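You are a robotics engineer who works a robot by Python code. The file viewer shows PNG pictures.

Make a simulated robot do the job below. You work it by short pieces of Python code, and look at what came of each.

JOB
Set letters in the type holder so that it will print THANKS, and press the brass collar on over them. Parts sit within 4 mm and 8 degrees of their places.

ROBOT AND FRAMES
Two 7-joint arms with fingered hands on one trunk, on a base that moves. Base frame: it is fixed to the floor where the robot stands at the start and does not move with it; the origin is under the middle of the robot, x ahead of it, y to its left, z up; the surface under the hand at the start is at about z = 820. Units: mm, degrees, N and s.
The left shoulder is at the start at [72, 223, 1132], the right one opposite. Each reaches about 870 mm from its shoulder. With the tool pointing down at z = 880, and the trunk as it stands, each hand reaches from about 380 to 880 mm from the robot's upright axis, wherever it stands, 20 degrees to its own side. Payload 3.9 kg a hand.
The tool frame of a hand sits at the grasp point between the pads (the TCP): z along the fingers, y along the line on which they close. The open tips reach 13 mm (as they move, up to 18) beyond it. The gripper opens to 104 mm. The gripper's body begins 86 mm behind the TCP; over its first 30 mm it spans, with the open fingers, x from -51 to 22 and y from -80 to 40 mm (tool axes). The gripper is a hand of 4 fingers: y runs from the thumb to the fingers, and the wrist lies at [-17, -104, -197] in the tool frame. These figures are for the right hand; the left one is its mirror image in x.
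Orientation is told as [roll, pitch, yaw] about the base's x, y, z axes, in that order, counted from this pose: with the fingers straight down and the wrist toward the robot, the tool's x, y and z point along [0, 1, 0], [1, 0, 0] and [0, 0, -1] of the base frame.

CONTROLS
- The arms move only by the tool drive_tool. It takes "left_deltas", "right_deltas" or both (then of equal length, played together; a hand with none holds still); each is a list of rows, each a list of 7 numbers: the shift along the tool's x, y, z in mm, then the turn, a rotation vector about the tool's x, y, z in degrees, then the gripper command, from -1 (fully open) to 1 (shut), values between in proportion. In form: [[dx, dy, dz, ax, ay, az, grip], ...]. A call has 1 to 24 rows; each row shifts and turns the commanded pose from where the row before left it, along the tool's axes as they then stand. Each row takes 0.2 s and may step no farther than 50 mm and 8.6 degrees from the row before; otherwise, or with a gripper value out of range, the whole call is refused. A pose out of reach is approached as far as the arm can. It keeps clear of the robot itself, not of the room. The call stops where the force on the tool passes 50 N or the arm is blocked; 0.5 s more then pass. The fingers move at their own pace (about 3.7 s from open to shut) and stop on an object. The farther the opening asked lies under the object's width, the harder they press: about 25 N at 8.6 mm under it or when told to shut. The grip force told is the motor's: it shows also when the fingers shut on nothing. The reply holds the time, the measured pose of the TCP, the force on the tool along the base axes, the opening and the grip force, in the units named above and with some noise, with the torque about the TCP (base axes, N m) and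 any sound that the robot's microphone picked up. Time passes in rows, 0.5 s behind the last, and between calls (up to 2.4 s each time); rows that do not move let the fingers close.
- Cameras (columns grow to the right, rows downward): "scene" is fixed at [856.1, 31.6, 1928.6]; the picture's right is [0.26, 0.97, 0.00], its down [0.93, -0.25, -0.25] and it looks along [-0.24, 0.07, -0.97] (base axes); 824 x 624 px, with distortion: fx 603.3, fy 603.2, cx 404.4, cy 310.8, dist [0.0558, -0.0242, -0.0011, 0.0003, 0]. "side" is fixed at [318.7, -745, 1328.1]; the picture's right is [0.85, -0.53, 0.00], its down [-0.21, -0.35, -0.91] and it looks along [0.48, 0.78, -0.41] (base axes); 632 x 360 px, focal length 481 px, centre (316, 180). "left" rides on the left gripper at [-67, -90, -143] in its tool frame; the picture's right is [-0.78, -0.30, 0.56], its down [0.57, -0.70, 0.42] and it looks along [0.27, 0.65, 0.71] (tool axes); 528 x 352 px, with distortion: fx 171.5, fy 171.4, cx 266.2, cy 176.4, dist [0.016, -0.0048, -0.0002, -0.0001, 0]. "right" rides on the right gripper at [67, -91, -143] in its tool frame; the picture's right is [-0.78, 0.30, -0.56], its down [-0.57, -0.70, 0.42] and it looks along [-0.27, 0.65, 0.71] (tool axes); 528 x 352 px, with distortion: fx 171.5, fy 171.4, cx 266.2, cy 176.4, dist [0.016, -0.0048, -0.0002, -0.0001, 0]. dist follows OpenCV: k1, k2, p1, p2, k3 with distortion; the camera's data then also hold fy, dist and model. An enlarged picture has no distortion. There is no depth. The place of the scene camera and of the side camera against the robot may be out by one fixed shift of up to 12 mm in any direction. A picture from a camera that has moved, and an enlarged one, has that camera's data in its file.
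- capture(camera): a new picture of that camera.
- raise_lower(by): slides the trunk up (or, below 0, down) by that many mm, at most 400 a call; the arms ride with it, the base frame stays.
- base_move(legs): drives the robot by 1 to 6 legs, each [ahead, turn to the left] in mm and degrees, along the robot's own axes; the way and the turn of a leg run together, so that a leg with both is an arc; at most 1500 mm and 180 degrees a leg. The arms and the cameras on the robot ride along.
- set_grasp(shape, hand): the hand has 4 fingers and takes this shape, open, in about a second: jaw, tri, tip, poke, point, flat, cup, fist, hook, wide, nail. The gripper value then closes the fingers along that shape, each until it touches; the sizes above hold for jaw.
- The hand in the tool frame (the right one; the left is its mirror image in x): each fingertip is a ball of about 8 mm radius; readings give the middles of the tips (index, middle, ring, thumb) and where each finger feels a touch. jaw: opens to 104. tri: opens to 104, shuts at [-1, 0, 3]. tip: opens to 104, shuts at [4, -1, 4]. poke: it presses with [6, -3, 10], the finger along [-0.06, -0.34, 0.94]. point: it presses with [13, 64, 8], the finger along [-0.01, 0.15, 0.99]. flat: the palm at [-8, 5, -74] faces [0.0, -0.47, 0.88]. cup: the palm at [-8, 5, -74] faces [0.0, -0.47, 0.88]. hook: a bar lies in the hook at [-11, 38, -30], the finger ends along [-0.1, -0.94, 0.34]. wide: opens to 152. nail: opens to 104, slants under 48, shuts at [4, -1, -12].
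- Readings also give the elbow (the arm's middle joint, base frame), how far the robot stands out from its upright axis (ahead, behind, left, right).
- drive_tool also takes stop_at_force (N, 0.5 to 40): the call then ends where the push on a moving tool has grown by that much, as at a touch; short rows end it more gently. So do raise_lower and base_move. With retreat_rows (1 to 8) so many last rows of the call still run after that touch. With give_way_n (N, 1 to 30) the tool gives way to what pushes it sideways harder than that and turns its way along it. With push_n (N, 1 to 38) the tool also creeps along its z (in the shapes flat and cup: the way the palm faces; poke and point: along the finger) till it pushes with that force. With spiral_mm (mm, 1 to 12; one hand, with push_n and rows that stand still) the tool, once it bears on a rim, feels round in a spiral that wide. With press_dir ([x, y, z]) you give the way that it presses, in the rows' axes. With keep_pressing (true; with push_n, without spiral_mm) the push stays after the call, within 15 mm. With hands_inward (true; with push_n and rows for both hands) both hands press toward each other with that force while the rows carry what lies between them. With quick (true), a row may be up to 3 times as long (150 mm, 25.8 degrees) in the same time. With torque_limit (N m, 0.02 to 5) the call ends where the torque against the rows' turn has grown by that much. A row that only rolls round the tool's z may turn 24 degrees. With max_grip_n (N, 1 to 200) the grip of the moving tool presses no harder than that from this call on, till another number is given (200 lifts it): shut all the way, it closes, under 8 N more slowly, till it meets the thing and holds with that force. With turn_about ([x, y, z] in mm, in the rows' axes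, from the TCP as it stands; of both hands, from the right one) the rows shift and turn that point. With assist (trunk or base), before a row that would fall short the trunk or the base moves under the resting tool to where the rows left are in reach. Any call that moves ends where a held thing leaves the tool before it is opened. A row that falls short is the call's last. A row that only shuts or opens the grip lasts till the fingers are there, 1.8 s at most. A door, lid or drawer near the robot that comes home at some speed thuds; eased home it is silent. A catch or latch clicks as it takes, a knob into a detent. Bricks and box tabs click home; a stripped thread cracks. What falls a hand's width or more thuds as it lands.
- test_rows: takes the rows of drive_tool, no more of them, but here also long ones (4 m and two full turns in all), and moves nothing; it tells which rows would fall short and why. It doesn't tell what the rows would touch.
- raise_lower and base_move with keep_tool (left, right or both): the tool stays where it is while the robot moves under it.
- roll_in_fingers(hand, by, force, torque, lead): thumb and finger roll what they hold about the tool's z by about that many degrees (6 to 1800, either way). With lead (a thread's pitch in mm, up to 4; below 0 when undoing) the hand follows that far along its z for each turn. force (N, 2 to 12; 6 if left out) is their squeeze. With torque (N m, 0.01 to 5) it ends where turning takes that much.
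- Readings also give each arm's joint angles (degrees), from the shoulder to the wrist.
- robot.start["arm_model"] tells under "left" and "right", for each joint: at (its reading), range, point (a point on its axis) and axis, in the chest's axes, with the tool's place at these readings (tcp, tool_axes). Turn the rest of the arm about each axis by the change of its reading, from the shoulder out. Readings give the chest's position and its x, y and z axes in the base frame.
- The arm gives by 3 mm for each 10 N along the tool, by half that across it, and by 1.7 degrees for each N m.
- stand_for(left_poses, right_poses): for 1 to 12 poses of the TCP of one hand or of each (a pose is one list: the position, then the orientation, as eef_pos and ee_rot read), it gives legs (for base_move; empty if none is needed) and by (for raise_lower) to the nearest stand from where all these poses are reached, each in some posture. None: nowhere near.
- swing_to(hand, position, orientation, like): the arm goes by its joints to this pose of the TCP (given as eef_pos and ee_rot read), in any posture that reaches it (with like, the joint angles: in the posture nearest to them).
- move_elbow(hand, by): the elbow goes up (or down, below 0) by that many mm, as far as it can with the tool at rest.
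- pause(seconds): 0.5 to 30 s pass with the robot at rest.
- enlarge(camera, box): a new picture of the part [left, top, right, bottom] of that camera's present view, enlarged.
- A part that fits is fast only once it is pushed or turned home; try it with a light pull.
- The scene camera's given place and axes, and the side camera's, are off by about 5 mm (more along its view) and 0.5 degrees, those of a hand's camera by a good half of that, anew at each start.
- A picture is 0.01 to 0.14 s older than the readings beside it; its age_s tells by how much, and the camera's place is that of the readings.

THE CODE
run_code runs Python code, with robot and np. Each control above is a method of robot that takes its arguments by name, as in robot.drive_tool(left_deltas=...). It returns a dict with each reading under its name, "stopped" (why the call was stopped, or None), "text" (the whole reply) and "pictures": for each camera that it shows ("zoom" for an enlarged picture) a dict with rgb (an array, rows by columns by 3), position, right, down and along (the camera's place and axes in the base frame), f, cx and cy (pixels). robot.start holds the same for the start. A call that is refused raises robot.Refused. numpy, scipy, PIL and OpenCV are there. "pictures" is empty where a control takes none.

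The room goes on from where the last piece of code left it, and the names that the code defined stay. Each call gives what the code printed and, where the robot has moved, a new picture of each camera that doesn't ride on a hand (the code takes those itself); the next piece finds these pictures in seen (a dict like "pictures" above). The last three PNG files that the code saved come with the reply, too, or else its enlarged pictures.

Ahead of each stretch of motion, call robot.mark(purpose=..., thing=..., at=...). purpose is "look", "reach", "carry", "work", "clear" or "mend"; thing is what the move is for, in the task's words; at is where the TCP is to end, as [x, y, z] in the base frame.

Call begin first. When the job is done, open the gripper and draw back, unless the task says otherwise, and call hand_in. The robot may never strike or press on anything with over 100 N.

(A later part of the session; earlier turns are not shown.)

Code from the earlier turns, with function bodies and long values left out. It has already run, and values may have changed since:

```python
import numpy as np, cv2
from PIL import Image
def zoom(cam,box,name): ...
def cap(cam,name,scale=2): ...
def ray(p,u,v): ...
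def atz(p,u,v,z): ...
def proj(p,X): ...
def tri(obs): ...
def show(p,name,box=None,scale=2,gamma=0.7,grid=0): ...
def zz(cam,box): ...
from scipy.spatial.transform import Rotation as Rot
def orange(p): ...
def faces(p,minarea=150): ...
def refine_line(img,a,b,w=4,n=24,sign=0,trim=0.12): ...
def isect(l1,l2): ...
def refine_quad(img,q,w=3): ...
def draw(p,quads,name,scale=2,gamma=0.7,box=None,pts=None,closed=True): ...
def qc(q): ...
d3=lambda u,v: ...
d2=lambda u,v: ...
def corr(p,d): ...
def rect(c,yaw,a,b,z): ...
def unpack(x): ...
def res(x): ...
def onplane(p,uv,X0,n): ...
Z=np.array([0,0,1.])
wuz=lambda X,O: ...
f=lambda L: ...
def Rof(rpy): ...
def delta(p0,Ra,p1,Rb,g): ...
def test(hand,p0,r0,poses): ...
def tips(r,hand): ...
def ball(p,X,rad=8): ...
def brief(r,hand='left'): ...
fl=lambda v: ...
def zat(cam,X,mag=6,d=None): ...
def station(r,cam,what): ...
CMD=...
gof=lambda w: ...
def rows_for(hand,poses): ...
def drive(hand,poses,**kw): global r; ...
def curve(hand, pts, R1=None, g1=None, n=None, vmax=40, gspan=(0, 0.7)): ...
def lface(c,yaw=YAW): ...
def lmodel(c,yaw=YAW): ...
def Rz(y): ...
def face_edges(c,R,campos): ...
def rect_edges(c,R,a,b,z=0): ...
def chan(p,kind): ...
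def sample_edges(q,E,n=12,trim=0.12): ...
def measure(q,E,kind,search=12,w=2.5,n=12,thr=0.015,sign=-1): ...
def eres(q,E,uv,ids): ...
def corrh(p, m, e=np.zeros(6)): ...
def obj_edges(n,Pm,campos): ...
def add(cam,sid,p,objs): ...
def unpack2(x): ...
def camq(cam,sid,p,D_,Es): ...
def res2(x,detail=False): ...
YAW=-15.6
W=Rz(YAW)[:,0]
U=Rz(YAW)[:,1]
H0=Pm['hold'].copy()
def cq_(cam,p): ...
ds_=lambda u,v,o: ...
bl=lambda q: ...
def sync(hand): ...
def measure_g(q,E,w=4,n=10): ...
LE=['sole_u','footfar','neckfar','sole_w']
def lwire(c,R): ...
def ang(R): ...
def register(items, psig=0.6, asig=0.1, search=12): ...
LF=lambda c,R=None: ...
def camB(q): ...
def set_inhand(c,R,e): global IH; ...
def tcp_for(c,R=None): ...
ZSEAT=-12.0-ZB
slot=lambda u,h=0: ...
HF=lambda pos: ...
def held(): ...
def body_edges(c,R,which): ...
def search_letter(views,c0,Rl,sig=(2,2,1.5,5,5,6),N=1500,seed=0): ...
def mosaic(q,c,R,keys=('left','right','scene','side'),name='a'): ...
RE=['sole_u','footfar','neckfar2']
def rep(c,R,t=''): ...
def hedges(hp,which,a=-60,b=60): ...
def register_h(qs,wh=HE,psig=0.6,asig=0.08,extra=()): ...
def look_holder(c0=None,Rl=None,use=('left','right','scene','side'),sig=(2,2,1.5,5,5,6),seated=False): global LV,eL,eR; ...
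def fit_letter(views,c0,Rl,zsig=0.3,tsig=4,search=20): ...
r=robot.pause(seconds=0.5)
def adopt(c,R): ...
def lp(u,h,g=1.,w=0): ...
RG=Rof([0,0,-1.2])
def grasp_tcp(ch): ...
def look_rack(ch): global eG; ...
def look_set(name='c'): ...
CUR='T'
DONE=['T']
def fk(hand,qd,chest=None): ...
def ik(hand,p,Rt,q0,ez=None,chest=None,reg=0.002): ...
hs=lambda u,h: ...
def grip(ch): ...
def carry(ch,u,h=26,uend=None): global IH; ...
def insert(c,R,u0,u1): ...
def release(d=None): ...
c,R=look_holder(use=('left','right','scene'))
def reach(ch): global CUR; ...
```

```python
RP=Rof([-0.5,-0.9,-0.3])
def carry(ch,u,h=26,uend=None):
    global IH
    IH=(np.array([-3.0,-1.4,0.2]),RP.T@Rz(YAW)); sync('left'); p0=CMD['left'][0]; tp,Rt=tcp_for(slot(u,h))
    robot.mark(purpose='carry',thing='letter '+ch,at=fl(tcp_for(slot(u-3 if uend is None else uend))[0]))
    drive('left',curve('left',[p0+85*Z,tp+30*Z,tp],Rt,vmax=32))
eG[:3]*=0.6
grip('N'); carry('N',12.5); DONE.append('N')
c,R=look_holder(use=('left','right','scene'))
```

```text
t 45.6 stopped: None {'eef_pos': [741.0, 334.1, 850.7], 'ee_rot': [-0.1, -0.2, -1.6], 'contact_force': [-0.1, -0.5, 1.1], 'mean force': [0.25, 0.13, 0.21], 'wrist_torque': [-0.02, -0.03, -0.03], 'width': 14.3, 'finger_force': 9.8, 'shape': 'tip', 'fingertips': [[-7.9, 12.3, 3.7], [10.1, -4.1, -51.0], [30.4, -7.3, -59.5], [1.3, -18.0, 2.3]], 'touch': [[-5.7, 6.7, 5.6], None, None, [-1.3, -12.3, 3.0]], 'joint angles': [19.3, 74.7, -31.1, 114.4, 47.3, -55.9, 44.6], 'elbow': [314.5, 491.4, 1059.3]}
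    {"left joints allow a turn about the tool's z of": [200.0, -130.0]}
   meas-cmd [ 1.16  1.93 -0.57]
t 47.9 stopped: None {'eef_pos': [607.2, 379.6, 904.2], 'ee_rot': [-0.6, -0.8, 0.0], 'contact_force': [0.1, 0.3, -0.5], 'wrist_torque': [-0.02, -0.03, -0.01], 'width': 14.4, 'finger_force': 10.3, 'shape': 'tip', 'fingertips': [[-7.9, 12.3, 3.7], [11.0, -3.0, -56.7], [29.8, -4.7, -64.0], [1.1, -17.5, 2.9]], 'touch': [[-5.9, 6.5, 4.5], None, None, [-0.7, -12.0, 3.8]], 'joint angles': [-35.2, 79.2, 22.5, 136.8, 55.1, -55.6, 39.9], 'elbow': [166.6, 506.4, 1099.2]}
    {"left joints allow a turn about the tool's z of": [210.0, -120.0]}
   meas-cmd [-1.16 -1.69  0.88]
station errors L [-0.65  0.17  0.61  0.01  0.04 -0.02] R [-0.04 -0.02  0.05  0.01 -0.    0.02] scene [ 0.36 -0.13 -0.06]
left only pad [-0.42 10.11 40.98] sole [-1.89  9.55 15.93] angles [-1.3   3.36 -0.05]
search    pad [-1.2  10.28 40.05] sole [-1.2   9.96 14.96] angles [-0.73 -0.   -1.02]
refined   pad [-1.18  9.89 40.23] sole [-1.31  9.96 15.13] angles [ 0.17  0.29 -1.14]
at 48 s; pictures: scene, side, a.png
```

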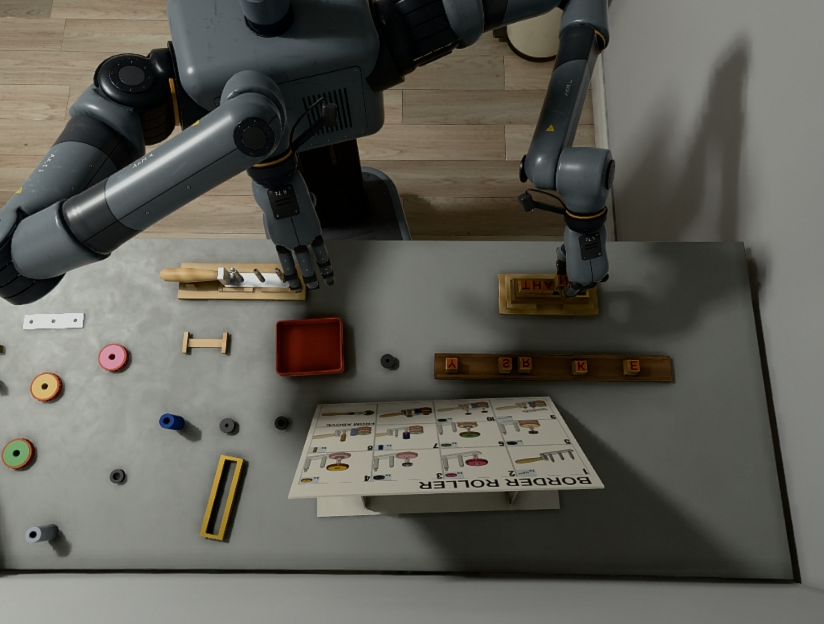

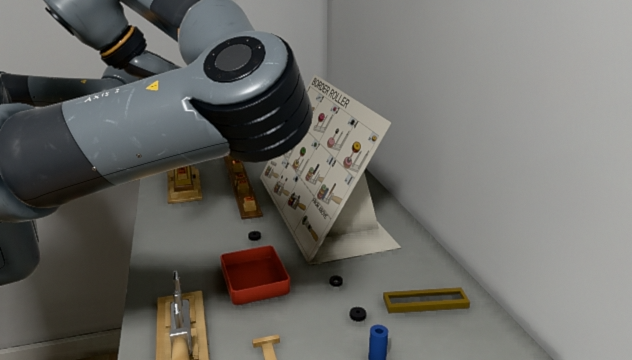

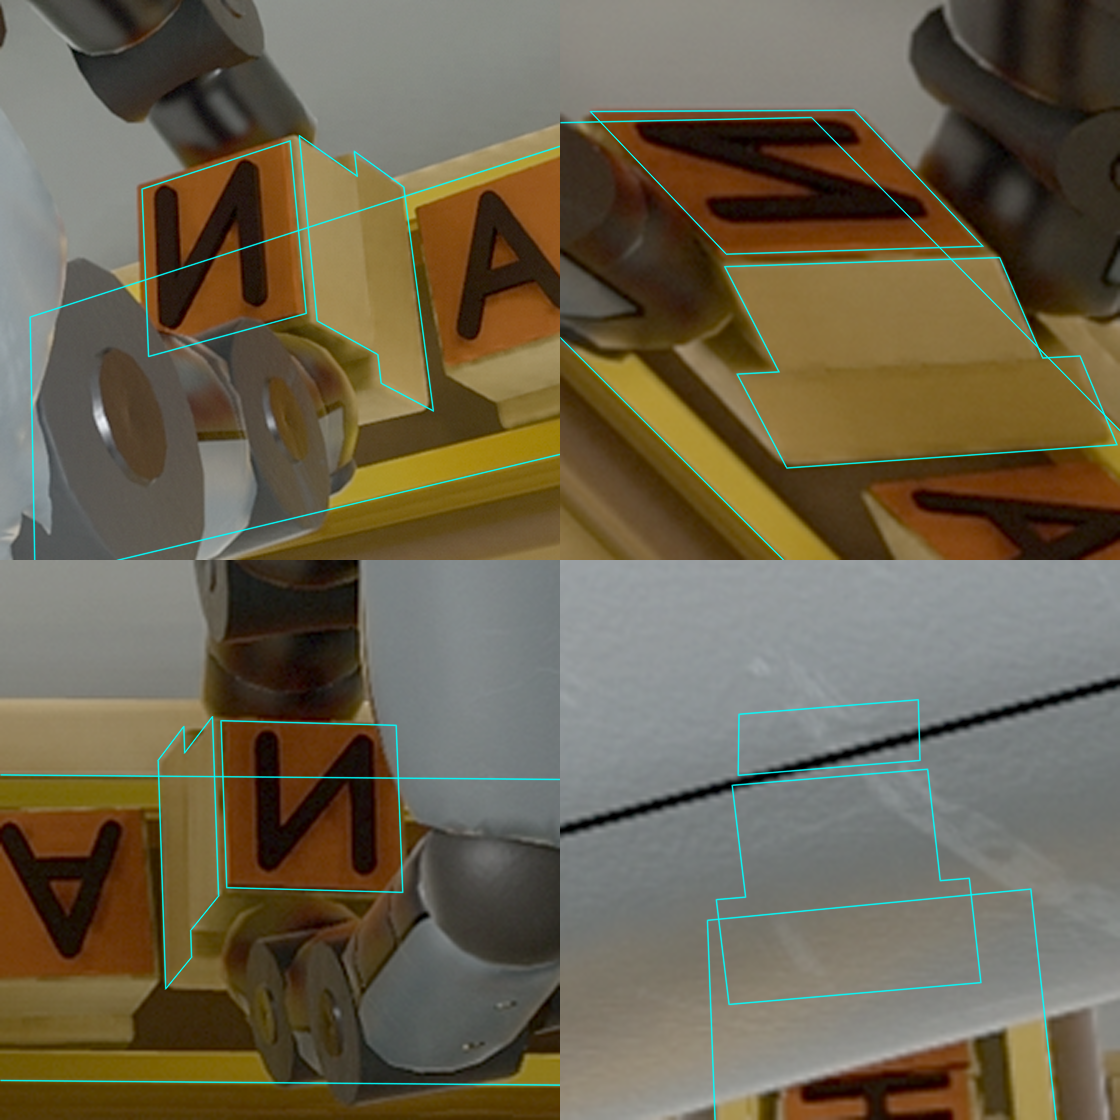

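```python
def view_seated():
    c0,Rl=held(); ims=[show(zat(k,c0-8*Z-8*U,m),'a',scale=1,gamma=0.6) for k,m in(('left',5),('right',5),('scene',6))]
    Image.fromarray(np.vstack([np.hstack(ims[:2]),cv2.resize(ims[2][200:426,148:676],None,fx=2,fy=2,interpolation=cv2.INTER_CUBIC)])).save('a.png'); rep(c0,Rl,'by readings')
def insert(c,R,u0,u1,yawk=0.6):
    a=ang(R); R=Rz(YAW)@Rot.from_rotvec(np.radians(a*[0.7,0.7,yawk])).as_matrix()
    adopt(c,R); h0=wuz(c,H0)[2]-ZSEAT
    ps=[lp(u0,h0-2),lp(u0,h0-6.5),lp(u0,16.5),lp(u0,13.3),lp(u0,10.5),lp(u0,7),lp(u0+(u1-u0)*.3,3.5),lp(u0+(u1-u0)*.7,1.2),lp(u1,0.2)]
    robot.mark(purpose='carry',thing='letter '+CUR,at=fl(ps[-1][0]))
    drive('left',ps,stop_at_force=5); view_seated()
insert(c,R,12.0,9.1)
```

```text
in hand [-3.5  -2.09 -0.04]
t 50.6 stopped: stopped in row 9 (left hand): the force on the tool changed by as much as was asked; the commanded pose now lies on the row's line, as far along as the tool got {'eef_pos': [608.4, 378.5, 877.7], 'ee_rot': [-0.6, -0.6, 0.6], 'contact_force': [0.1, 0.8, 2.0], 'wrist_torque': [-0.01, -0.03, 0.01], 'width': 14.5, 'finger_force': 10.0, 'shape': 'tip', 'fingertips': [[-7.9, 12.3, 3.7], [11.0, -3.0, -56.7], [29.8, -4.7, -64.0], [1.1, -17.5, 2.9]], 'touch': [[-7.7, 7.7, 5.3], None, None, [-1.2, -13.3, 2.9]], 'joint angles': [-34.9, 80.5, 17.3, 135.5, 50.5, -52.0, 43.0], 'elbow': [168.2, 506.4, 1098.2]}
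    {"left joints allow a turn about the tool's z of": [220.0, -120.0], 'stopped in row 9 (left hand)': "the force on the tool changed by as much as was asked; the commanded pose now lies on the row's line, as far along as the tool got"}
   meas-cmd [ 0.32 -0.05  0.43]
by readings pad [ 0.31  9.14 13.74] sole [  0.14   9.17 -11.36] angles [ 0.06  0.4  -0.08]
at 51 s; pictures: scene, side, a.png
```

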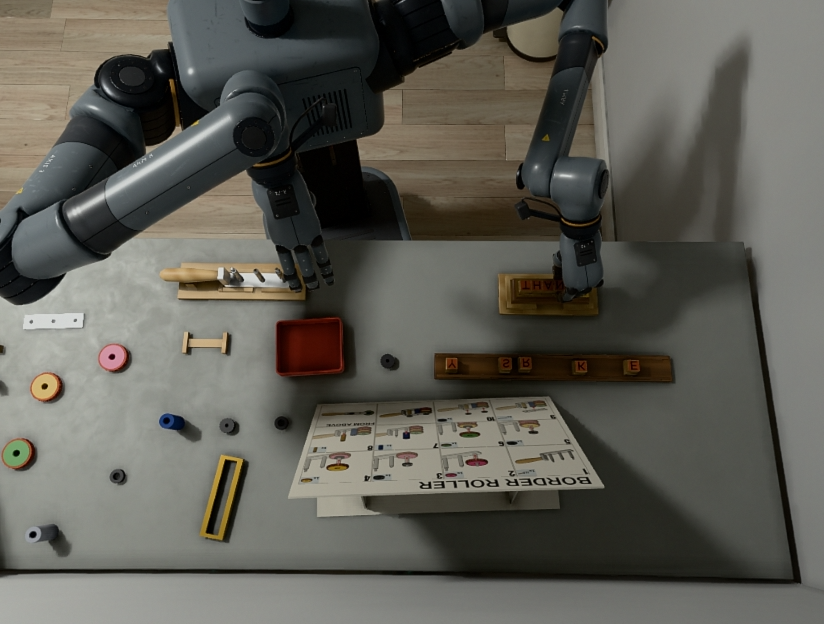

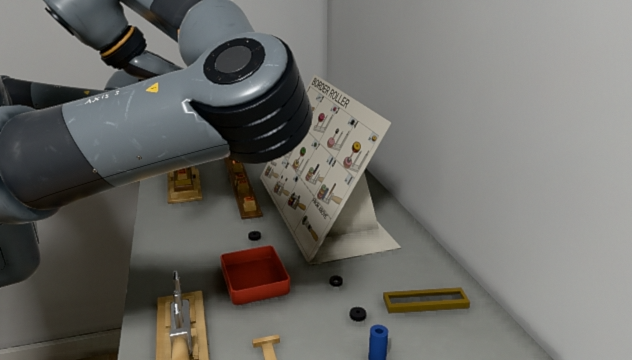

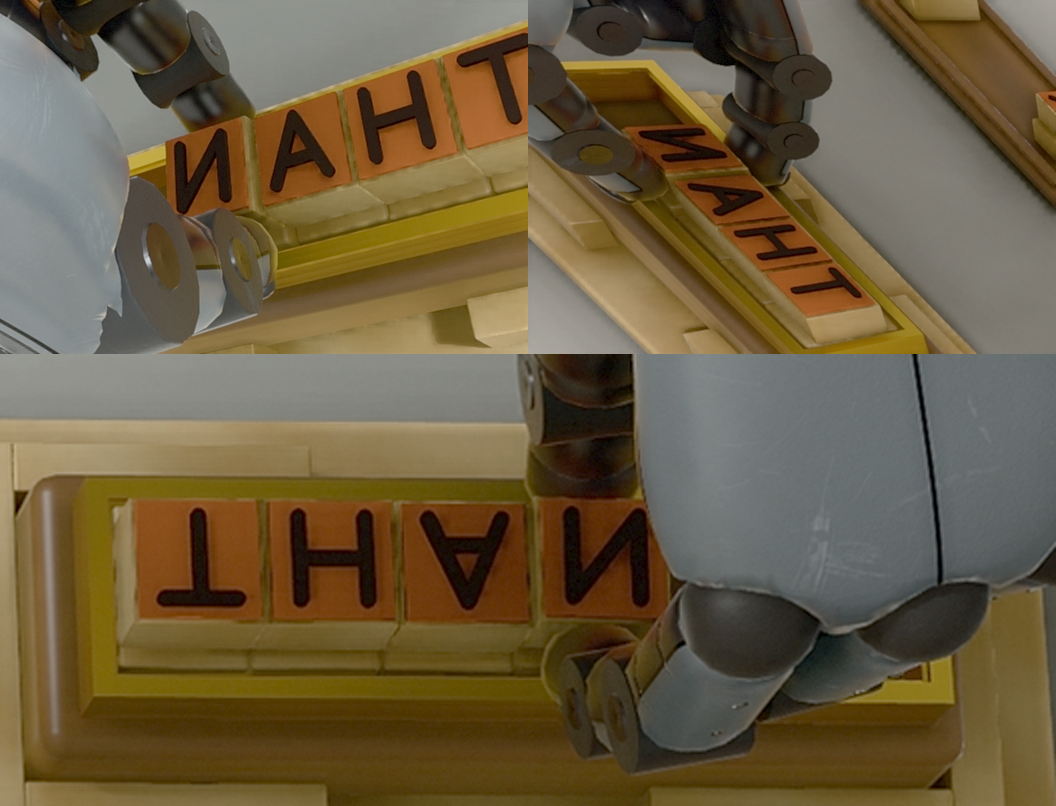

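```python
release(); reach('K'); look_rack('K'); look_set()
```

```text
t 51.9 stopped: None {'eef_pos': [608.6, 378.5, 877.2], 'ee_rot': [-0.5, -0.6, 0.6], 'contact_force': [0.1, 0.2, -1.2], 'mean force': [-0.28, 0.32, 0.65], 'wrist_torque': [0.04, -0.01, -0.04], 'width': 34.5, 'finger_force': 0.0, 'shape': 'tip', 'fingertips': [[-8.8, 24.1, 4.5], [10.2, -3.4, -46.7], [29.6, -6.9, -56.1], [0.4, -26.9, 2.3]], 'joint angles': [-34.8, 80.5, 17.2, 135.5, 50.5, -52.0, 43.1], 'elbow': [168.2, 506.4, 1098.2]}
    {"left joints allow a turn about the tool's z of": [220.0, -120.0]}
   meas-cmd [ 0.2  0.  -0.5]
t 54.5 stopped: None {'eef_pos': [754.5, 376.3, 855.2], 'ee_rot': [-0.3, -0.2, -1.1], 'contact_force': [0.1, -0.2, 0.2], 'wrist_torque': [0.01, 0.02, 0.0], 'width': 34.7, 'finger_force': 0.1, 'shape': 'tip', 'fingertips': [[-8.8, 24.1, 4.5], [11.6, -4.5, -45.5], [30.0, -6.9, -53.9], [0.4, -26.9, 2.3]], 'joint angles': [20.0, 77.2, -29.5, 108.7, 54.6, -52.8, 37.8], 'elbow': [313.8, 494.4, 1069.9]}
    {"left joints allow a turn about the tool's z of": [140.0, -140.0]}
   meas-cmd [ 0.18 -0.39  0.26]
station [ 1.01  0.49 -1.59 -0.08  0.04 -0.03] true tcp - grasp [1.12 0.42 2.67]
set letters (w,u): [[3.11, -48.33]]
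at 55 s; pictures: scene, side, b.png, c.png
```

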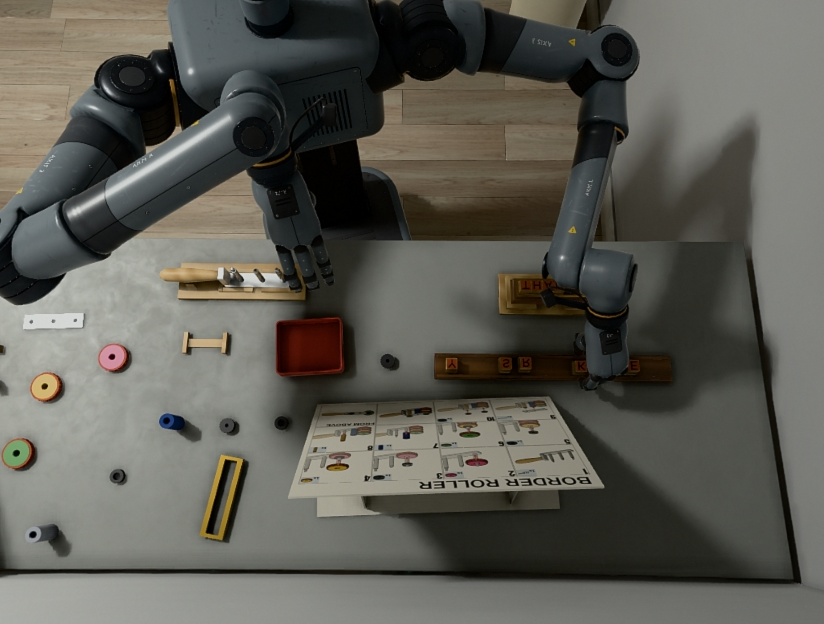

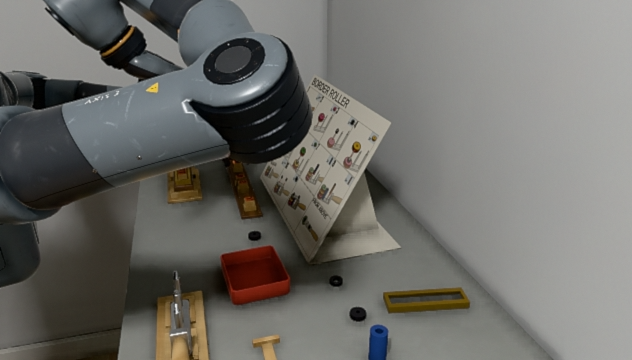

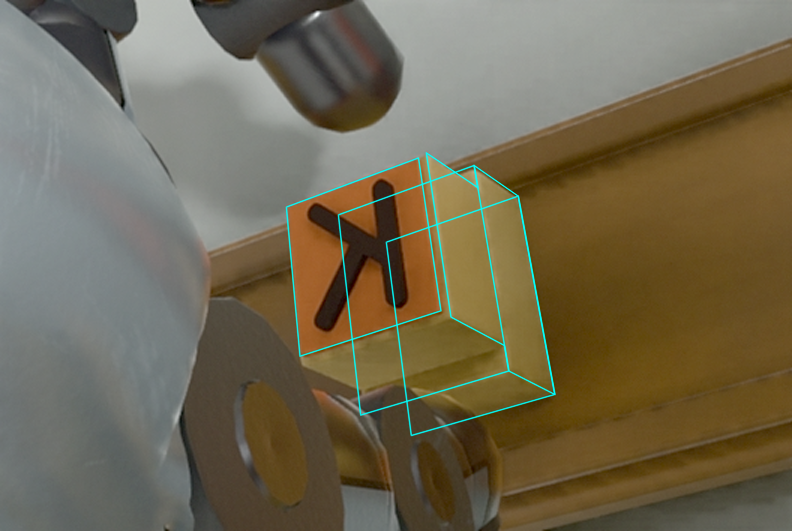

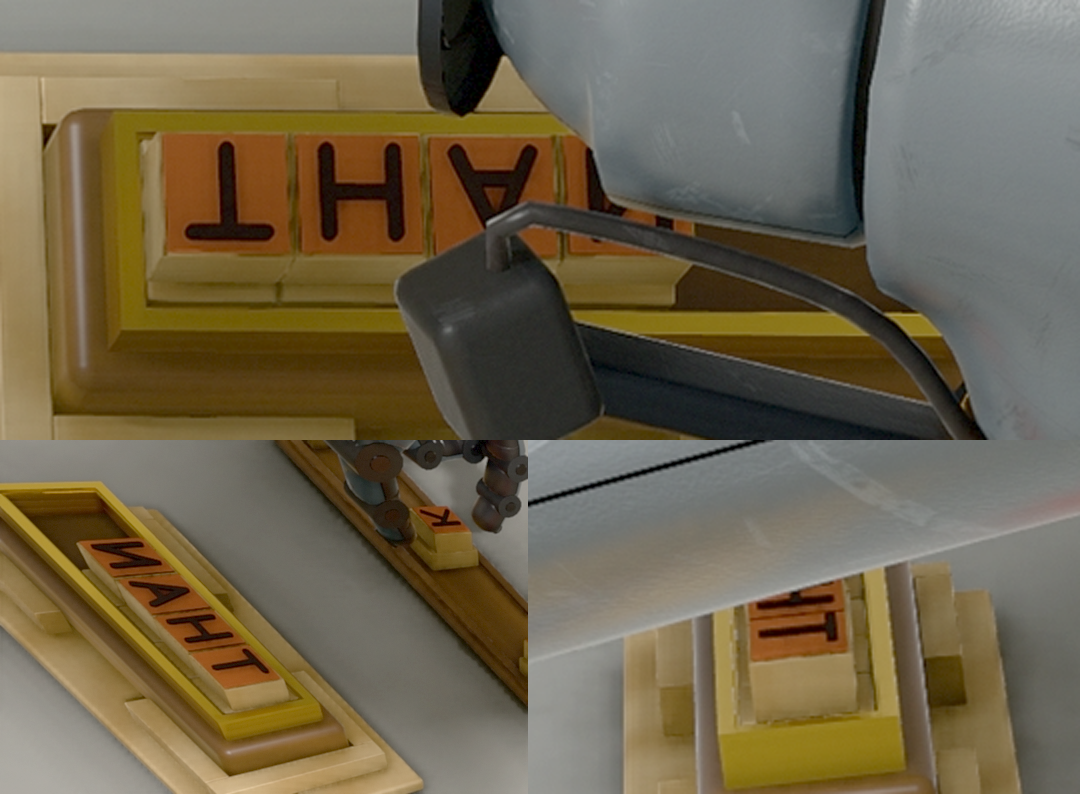

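```python
eG[:3]*=0.7
grip('K'); carry('K',32.7); DONE.append('K')
c,R=look_holder(use=('left','right','scene'))
def row_now(n):
    out=[]
    for i in range(n):
        c_,R_=fit_letter([(LV['scene'],[]),(LV['right'],[])],slot(-51+20*i)-0.4*W,Rz(YAW),zsig=0.3,tsig=0.2,search=0); out.append(c_); print('THANKS'[i],wuz(c_,H0),ang(R_)[2].round(1))
    return out
row_now(4);
```

```text
t 56.7 stopped: None {'eef_pos': [753.3, 376.3, 852.9], 'ee_rot': [-0.3, -0.3, -1.1], 'contact_force': [-1.1, 0.5, -0.3], 'mean force': [0.15, 0.1, 0.15], 'wrist_torque': [0.0, 0.03, 0.03], 'width': 13.7, 'finger_force': 10.4, 'shape': 'tip', 'fingertips': [[-7.8, 14.0, 3.8], [11.3, -3.9, -51.3], [29.9, -6.5, -59.7], [2.5, -16.0, 3.0]], 'touch': [[-6.0, 8.7, 3.9], None, None, [-0.8, -10.1, 3.3]], 'joint angles': [19.7, 77.1, -29.5, 108.9, 54.2, -52.6, 38.0], 'elbow': [311.6, 496.3, 1069.8]}
    {"left joints allow a turn about the tool's z of": [140.0, -140.0]}
   meas-cmd [-0.31 -0.04  0.85]
t 59.2 stopped: None {'eef_pos': [615.5, 400.5, 906.2], 'ee_rot': [-0.2, -0.7, -0.7], 'contact_force': [0.4, 0.3, -0.7], 'wrist_torque': [0.04, -0.01, 0.03], 'width': 14.2, 'finger_force': 9.9, 'shape': 'tip', 'fingertips': [[-7.8, 14.0, 3.8], [11.2, -2.6, -56.6], [29.4, -4.0, -64.5], [0.5, -17.0, 2.7]], 'touch': [[-7.4, 8.9, 4.2], None, None, [-1.7, -10.9, 3.4]], 'joint angles': [-37.3, 81.7, 26.4, 133.4, 60.2, -53.4, 36.0], 'elbow': [165.2, 507.9, 1106.6]}
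    {"left joints allow a turn about the tool's z of": [210.0, -120.0]}
   meas-cmd [ 1.7  -0.25  2.88]
station errors L [-0.59 -0.29  0.43 -0.02  0.03  0.02] R [-0.03  0.07  0.11  0.   -0.01  0.02] scene [ 0.39 -0.11 -0.14]
left only pad [ 3.45 30.92 41.61] sole [ 1.01 30.46 16.64] angles [-0.94  5.61  2.26]
search    pad [ 2.6  32.19 42.23] sole [ 0.99 29.84 17.29] angles [-5.38  3.69 -0.14]
refined   pad [ 2.59 32.37 42.1 ] sole [ 1.04 29.9  17.17] angles [-5.65  3.53 -0.11]
T [  0.05 -51.29  13.1 ] -0.2
H [  0.09 -31.26  13.12] -0.1
A [  0.07 -11.02  12.65] 0.0
N [-0.23  9.2  12.89] -0.1
at 59 s; pictures: scene, side, a.png
```

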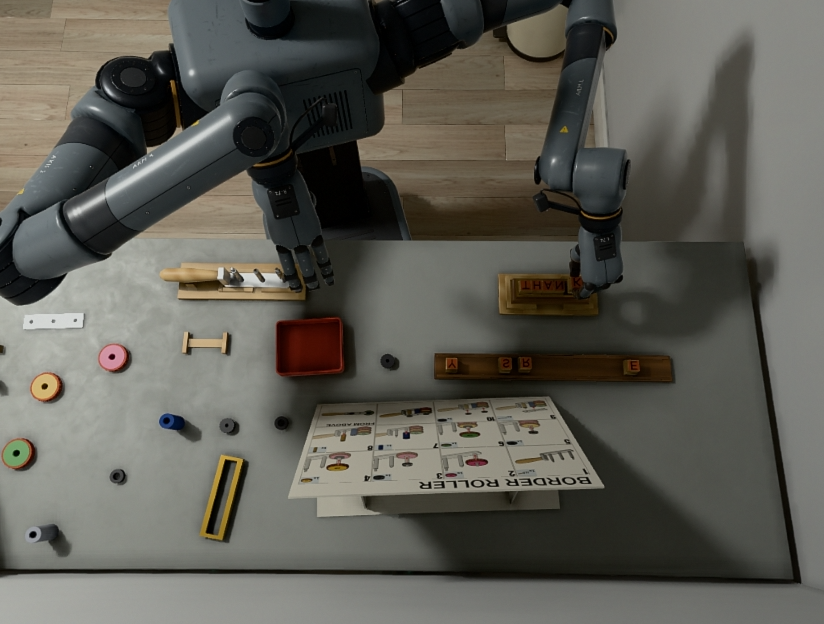

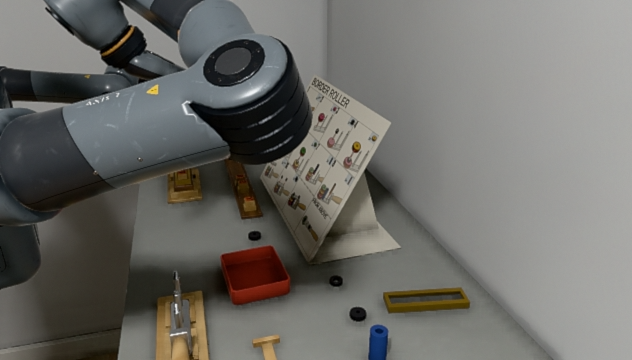

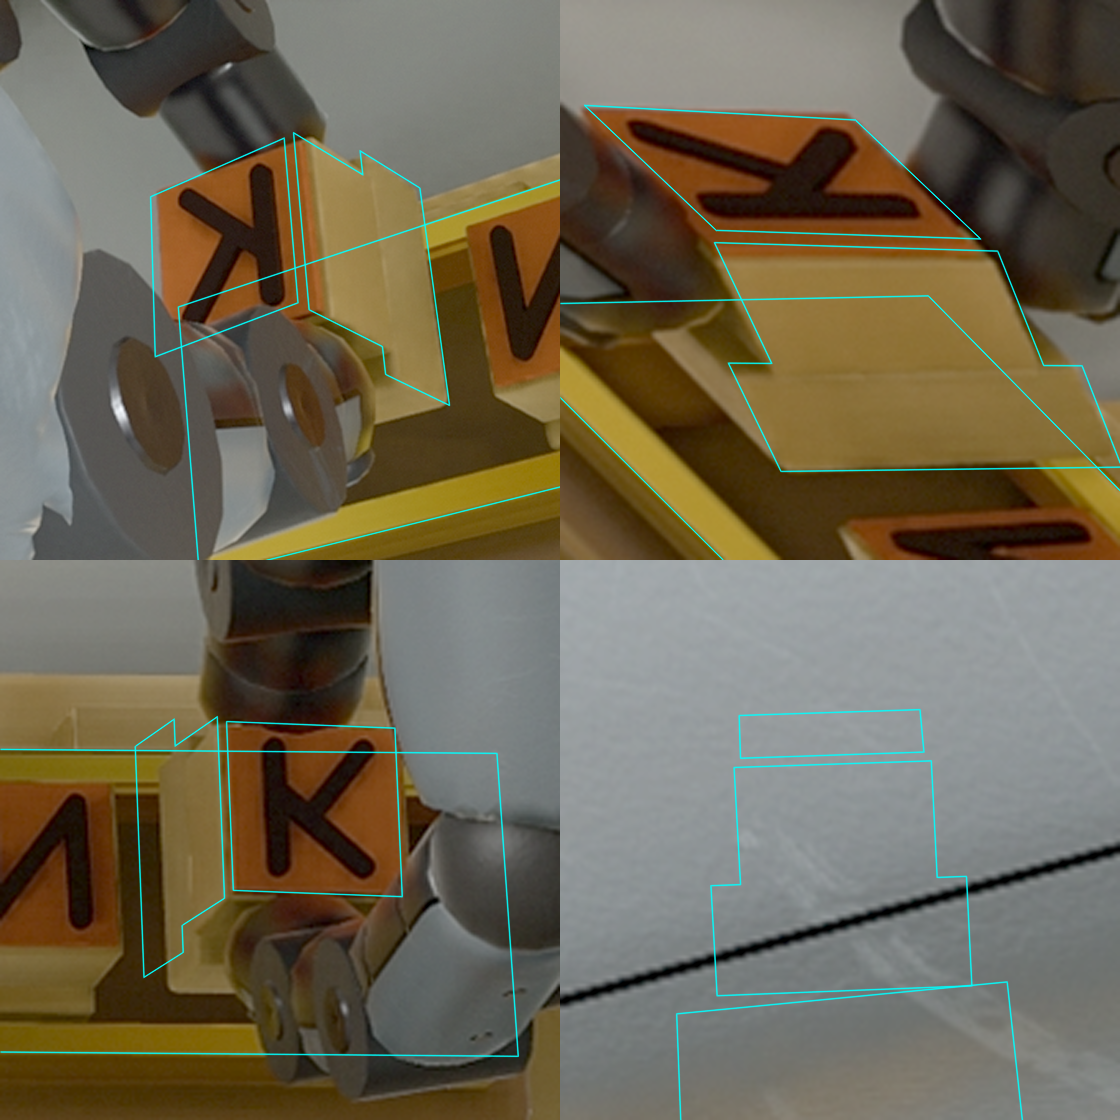

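```python
def look_holder(use=('left','right','scene'),sig=(1.5,1.5,1.2,2.5,2.5,4)):
    global LV,eL,eR
    c0,Rl=held()
    pics=dict(left=zat('left',c0-14*Z),left2=zat('left',H0-30*U,4),right=zat('right',c0-14*Z,5),right2=zat('right',H0-35*U,4),scene=zat('scene',H0))
    q={k:cq_(k.rstrip('2'),p) for k,p in pics.items()}
    print('cams',pics['left']['position'],pics['right']['position'])
    eL=register_h([q['left'],q['left2']],['far_o','near_b','R_b','far_v']); eR=register_h([q['right'],q['right2']],['far_o','near_b','R_b','far_v','L_o']); eC=register_h([q['scene']],['near_o','far_i','R_i','L_o'],asig=0.001,psig=0.1)
    print('station errors L',eL,'R',eR,'scene',eC[:3])
    q['left']=corr(q['left'],eL); q['right']=corr(q['right'],eR); q['scene']=corr(q['scene'],eC)
    ed={'left':LE,'right':RE,'scene':['sole_u']}; c0=c0+eL[:3]
    for sub in(('right','scene'),('left','scene')): rep(*search_letter([(q[k],ed[k]) for k in sub],c0,Rl,sig),str(sub))
    c,R=search_letter([(q[k],ed[k]) for k in use],c0,Rl,sig); rep(c,R,'search   ')
    c,R=fit_letter([(q[k],ed[k]) for k in use],c,R,zsig=1,search=0); rep(c,R,'refined  ')
    mosaic(q,c,R,keys=('left','right','scene')); LV=q
    return c,R
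print(r['chest position'],r['right_eef_pos'],LV['left']['position'],LV['right']['position'])
c,R=look_holder()
```

```text
[157.0, 1.1, 1127.5] [501.2, -25.2, 1092.6] [ 522.79  333.77 1048.74] [ 409.74   42.46 1233.04]
cams [ 522.3  334.2 1047.9] [ 410.    41.3 1233.3]
station errors L [-0.59 -0.29  0.4  -0.03  0.03  0.03] R [ 0.02  0.14  0.05  0.   -0.    0.02] scene [ 0.04 -0.02 -0.02]
('right', 'scene') pad [ 2.18 32.75 41.02] sole [ 2.13 32.71 15.92] angles [-0.08  0.11 -0.48]
('left', 'scene') pad [ 2.15 32.24 41.52] sole [ 1.85 32.79 16.42] angles [ 1.26  0.68 -0.64]
search    pad [ 2.19 32.71 41.07] sole [ 2.12 32.68 15.97] angles [-0.05  0.16 -0.7 ]
refined   pad [ 2.13 32.79 40.99] sole [ 2.1  32.74 15.89] angles [-0.1   0.07 -1.17]
at 59 s; pictures: a.png
```

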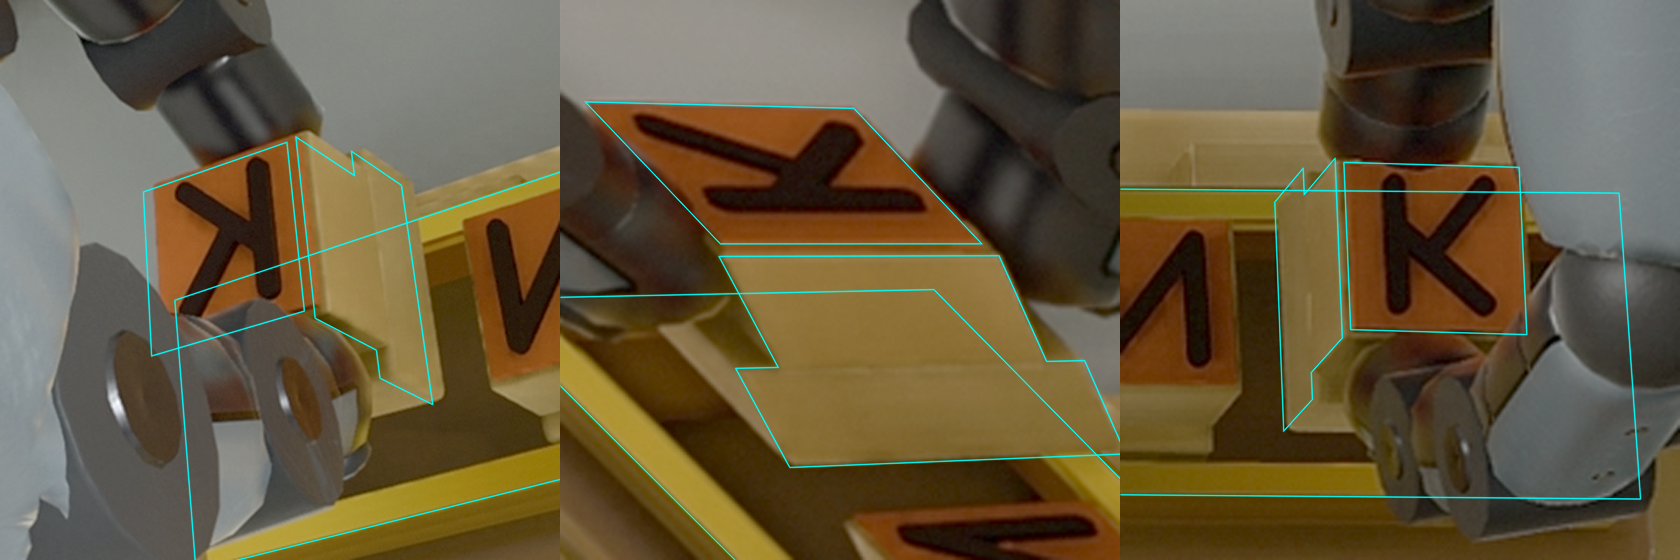

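```python
insert(c,R,32.2,28.6)
```

```text
in hand [-3.24 -1.02  1.19]
t 61.5 stopped: None {'eef_pos': [612.8, 398.9, 877.9], 'ee_rot': [0.0, -0.8, 0.2], 'contact_force': [-1.0, 1.3, 3.2], 'wrist_torque': [-0.04, -0.06, 0.02], 'width': 15.3, 'finger_force': 10.6, 'shape': 'tip', 'fingertips': [[-8.6, 12.7, 3.8], [11.2, -2.6, -56.6], [29.4, -4.0, -64.5], [0.8, -16.0, 2.2]], 'touch': [[-7.9, 9.9, 6.5], None, None, [-1.0, -11.5, 3.1]], 'joint angles': [-36.9, 81.1, 20.3, 133.1, 53.9, -50.4, 39.2], 'elbow': [165.9, 506.3, 1101.8]}
    {"left joints allow a turn about the tool's z of": [210.0, -120.0]}
   meas-cmd [ 0.52  1.85 -0.62]
by readings pad [ 0.01 30.52 12.68] sole [  0.01  30.59 -12.42] angles [0.15 0.   0.2 ]
at 61 s; pictures: scene, side, a.png
```

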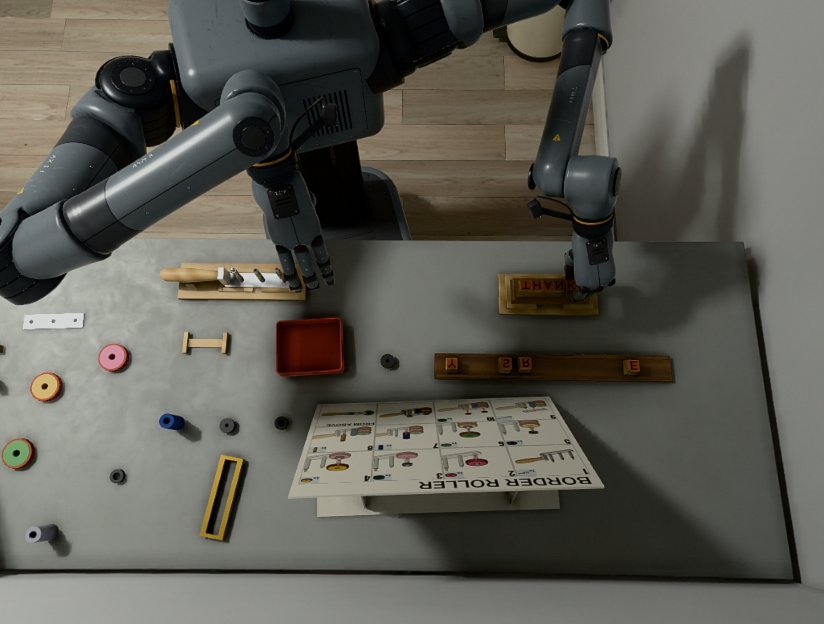

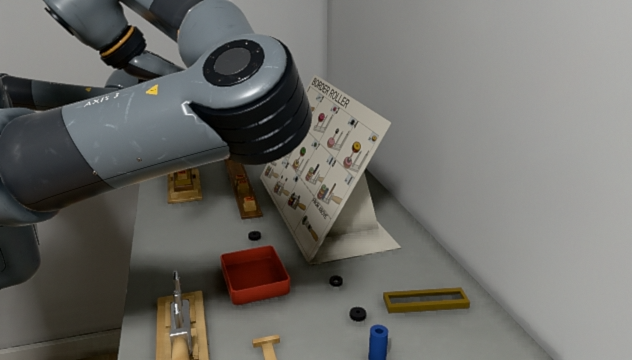

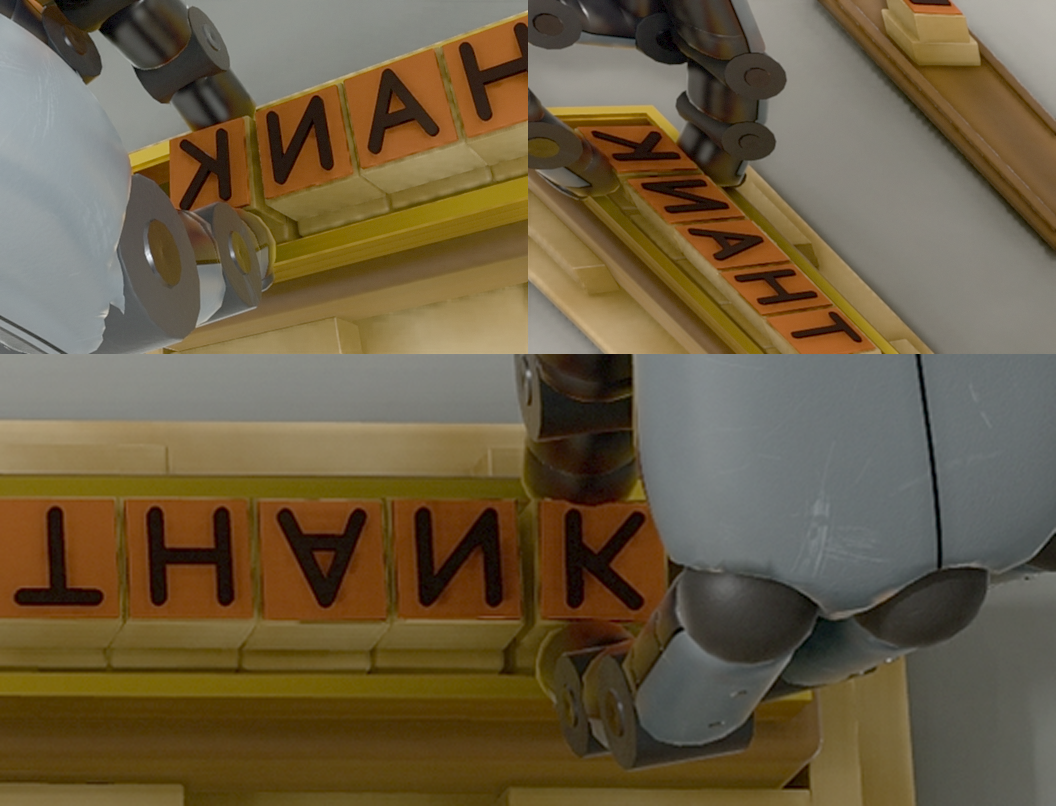

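```python
def row_now(n):
    qS=cq_('scene',zat('scene',H0)); qR=cq_('right',zat('right',H0,4)); qR=corr(qR,register_h([qR],['far_o','near_b','R_b','far_v','L_o'])); out=[]
    for i in range(n):
        c_,R_=fit_letter([(qS,[])],slot(-51+20.1*i),Rz(YAW),zsig=0.05,tsig=0.2,search=6)
        c_,R_=fit_letter([(qS,[]),(qR,[])],c_,R_,zsig=0.5,tsig=0.2,search=0); out.append(c_); print('THANKS'[i],wuz(c_,H0),ang(R_)[2].round(1))
    return out
sync('left'); p0,Rt,_=CMD['left']; p1=p0+1.0*Z-1.7*U
robot.mark(purpose='carry',thing='letter K',at=fl(p1))
drive('left',[(p0+1.0*Z-0.6*U,Rt,1.),(p1,Rt,1.)]); view_seated(); row_now(5);
```

```text
t 62.0 stopped: None {'eef_pos': [611.2, 397.0, 878.6], 'ee_rot': [-0.1, -0.8, 0.2], 'contact_force': [0.3, 1.3, 1.2], 'wrist_torque': [0.01, -0.02, 0.01], 'width': 15.3, 'finger_force': 9.6, 'shape': 'tip', 'fingertips': [[-7.8, 14.7, 4.0], [11.2, -2.6, -56.6], [29.4, -4.0, -64.5], [0.8, -16.0, 2.2]], 'touch': [[-6.9, 9.0, 4.8], None, None, [-1.4, -10.2, 3.5]], 'joint angles': [-36.8, 81.1, 20.3, 133.4, 53.8, -50.6, 39.6], 'elbow': [165.6, 509.0, 1101.1]}
    {"left joints allow a turn about the tool's z of": [210.0, -120.0]}
   meas-cmd [-1.14 -0.26 -0.3 ]
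by readings pad [-1.02 28.26 13.38] sole [ -1.01  28.28 -11.72] angles [ 0.05 -0.02  0.2 ]
T [ -0.64 -51.3   13.11] 0.6
H [ -0.48 -31.41  13.74] 0.3
A [ -0.37 -11.32  13.64] -0.3
N [-0.65  8.81 13.8 ] -0.6
K [-0.4  29.11 13.93] -2.6
at 62 s; pictures: scene, side, a.png
```

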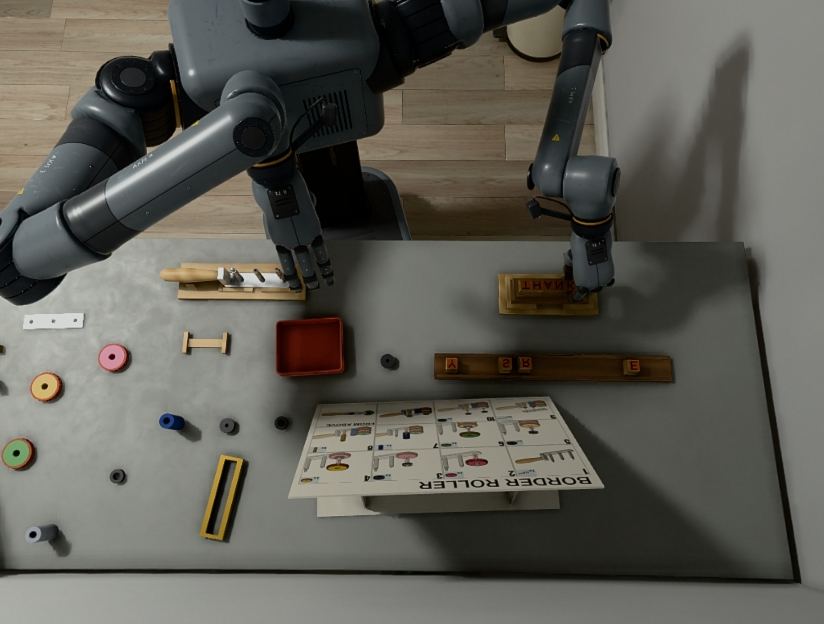

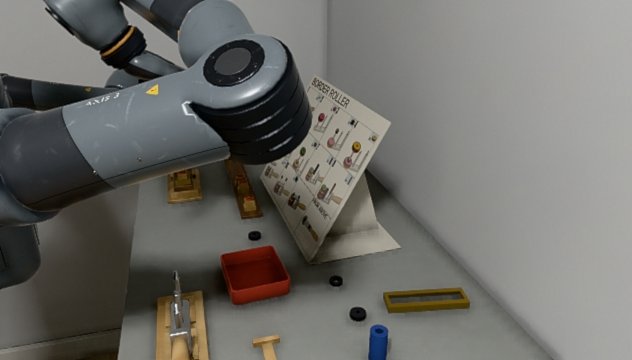

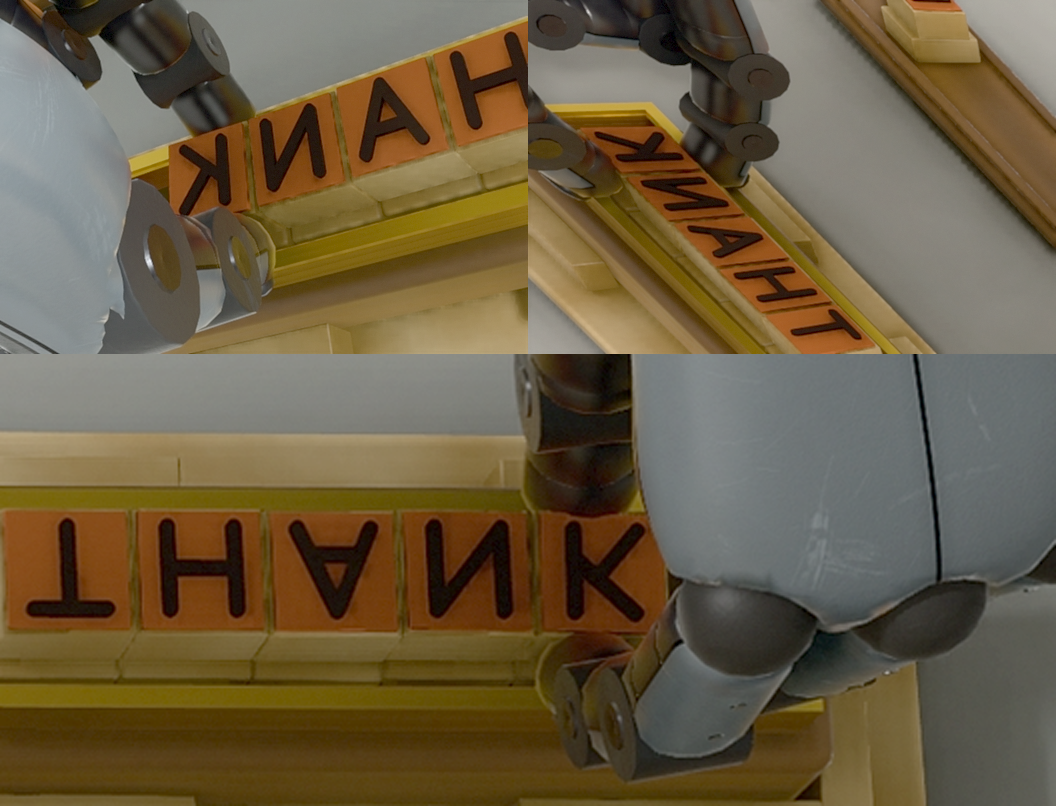

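```python
release(); reach('S'); look_rack('S'); look_set()
```

```text
t 63.4 stopped: None {'eef_pos': [611.9, 397.0, 879.4], 'ee_rot': [-0.2, -0.7, 0.1], 'contact_force': [0.6, -0.1, 0.6], 'mean force': [0.07, 0.57, 0.61], 'wrist_torque': [-0.02, 0.0, -0.01], 'width': 33.3, 'finger_force': 0.0, 'shape': 'tip', 'fingertips': [[-9.3, 23.7, 3.8], [10.3, -2.8, -47.1], [29.9, -7.3, -54.5], [-0.3, -26.3, 3.3]], 'joint angles': [-36.8, 81.2, 20.2, 133.4, 53.8, -50.6, 39.6], 'elbow': [166.3, 507.3, 1101.6]}
    {"left joints allow a turn about the tool's z of": [210.0, -120.0]}
   meas-cmd [0.7 0.  0.8]
t 66.3 stopped: None {'eef_pos': [714.7, 248.6, 853.1], 'ee_rot': [0.0, 0.3, -1.2], 'contact_force': [0.2, 0.8, 0.4], 'wrist_torque': [0.04, -0.01, -0.02], 'width': 34.0, 'finger_force': 0.0, 'shape': 'tip', 'fingertips': [[-9.3, 23.7, 3.8], [10.7, -2.7, -46.0], [29.8, -7.7, -53.5], [-0.3, -26.3, 3.3]], 'joint angles': [-58.7, 144.5, 29.6, 117.4, 38.8, -24.9, 102.8], 'elbow': [383.0, 408.1, 1276.6]}
    {"left joints allow a turn about the tool's z of": [50.0, -20.0]}
   meas-cmd [-0.27  0.09 -1.84]
station [ 0.91 -0.55 -1.52 -0.07  0.06 -0.02] true tcp - grasp [ 0.73 -0.27  0.64]
set letters (w,u): []
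at 66 s; pictures: scene, side, b.png, c.png
```

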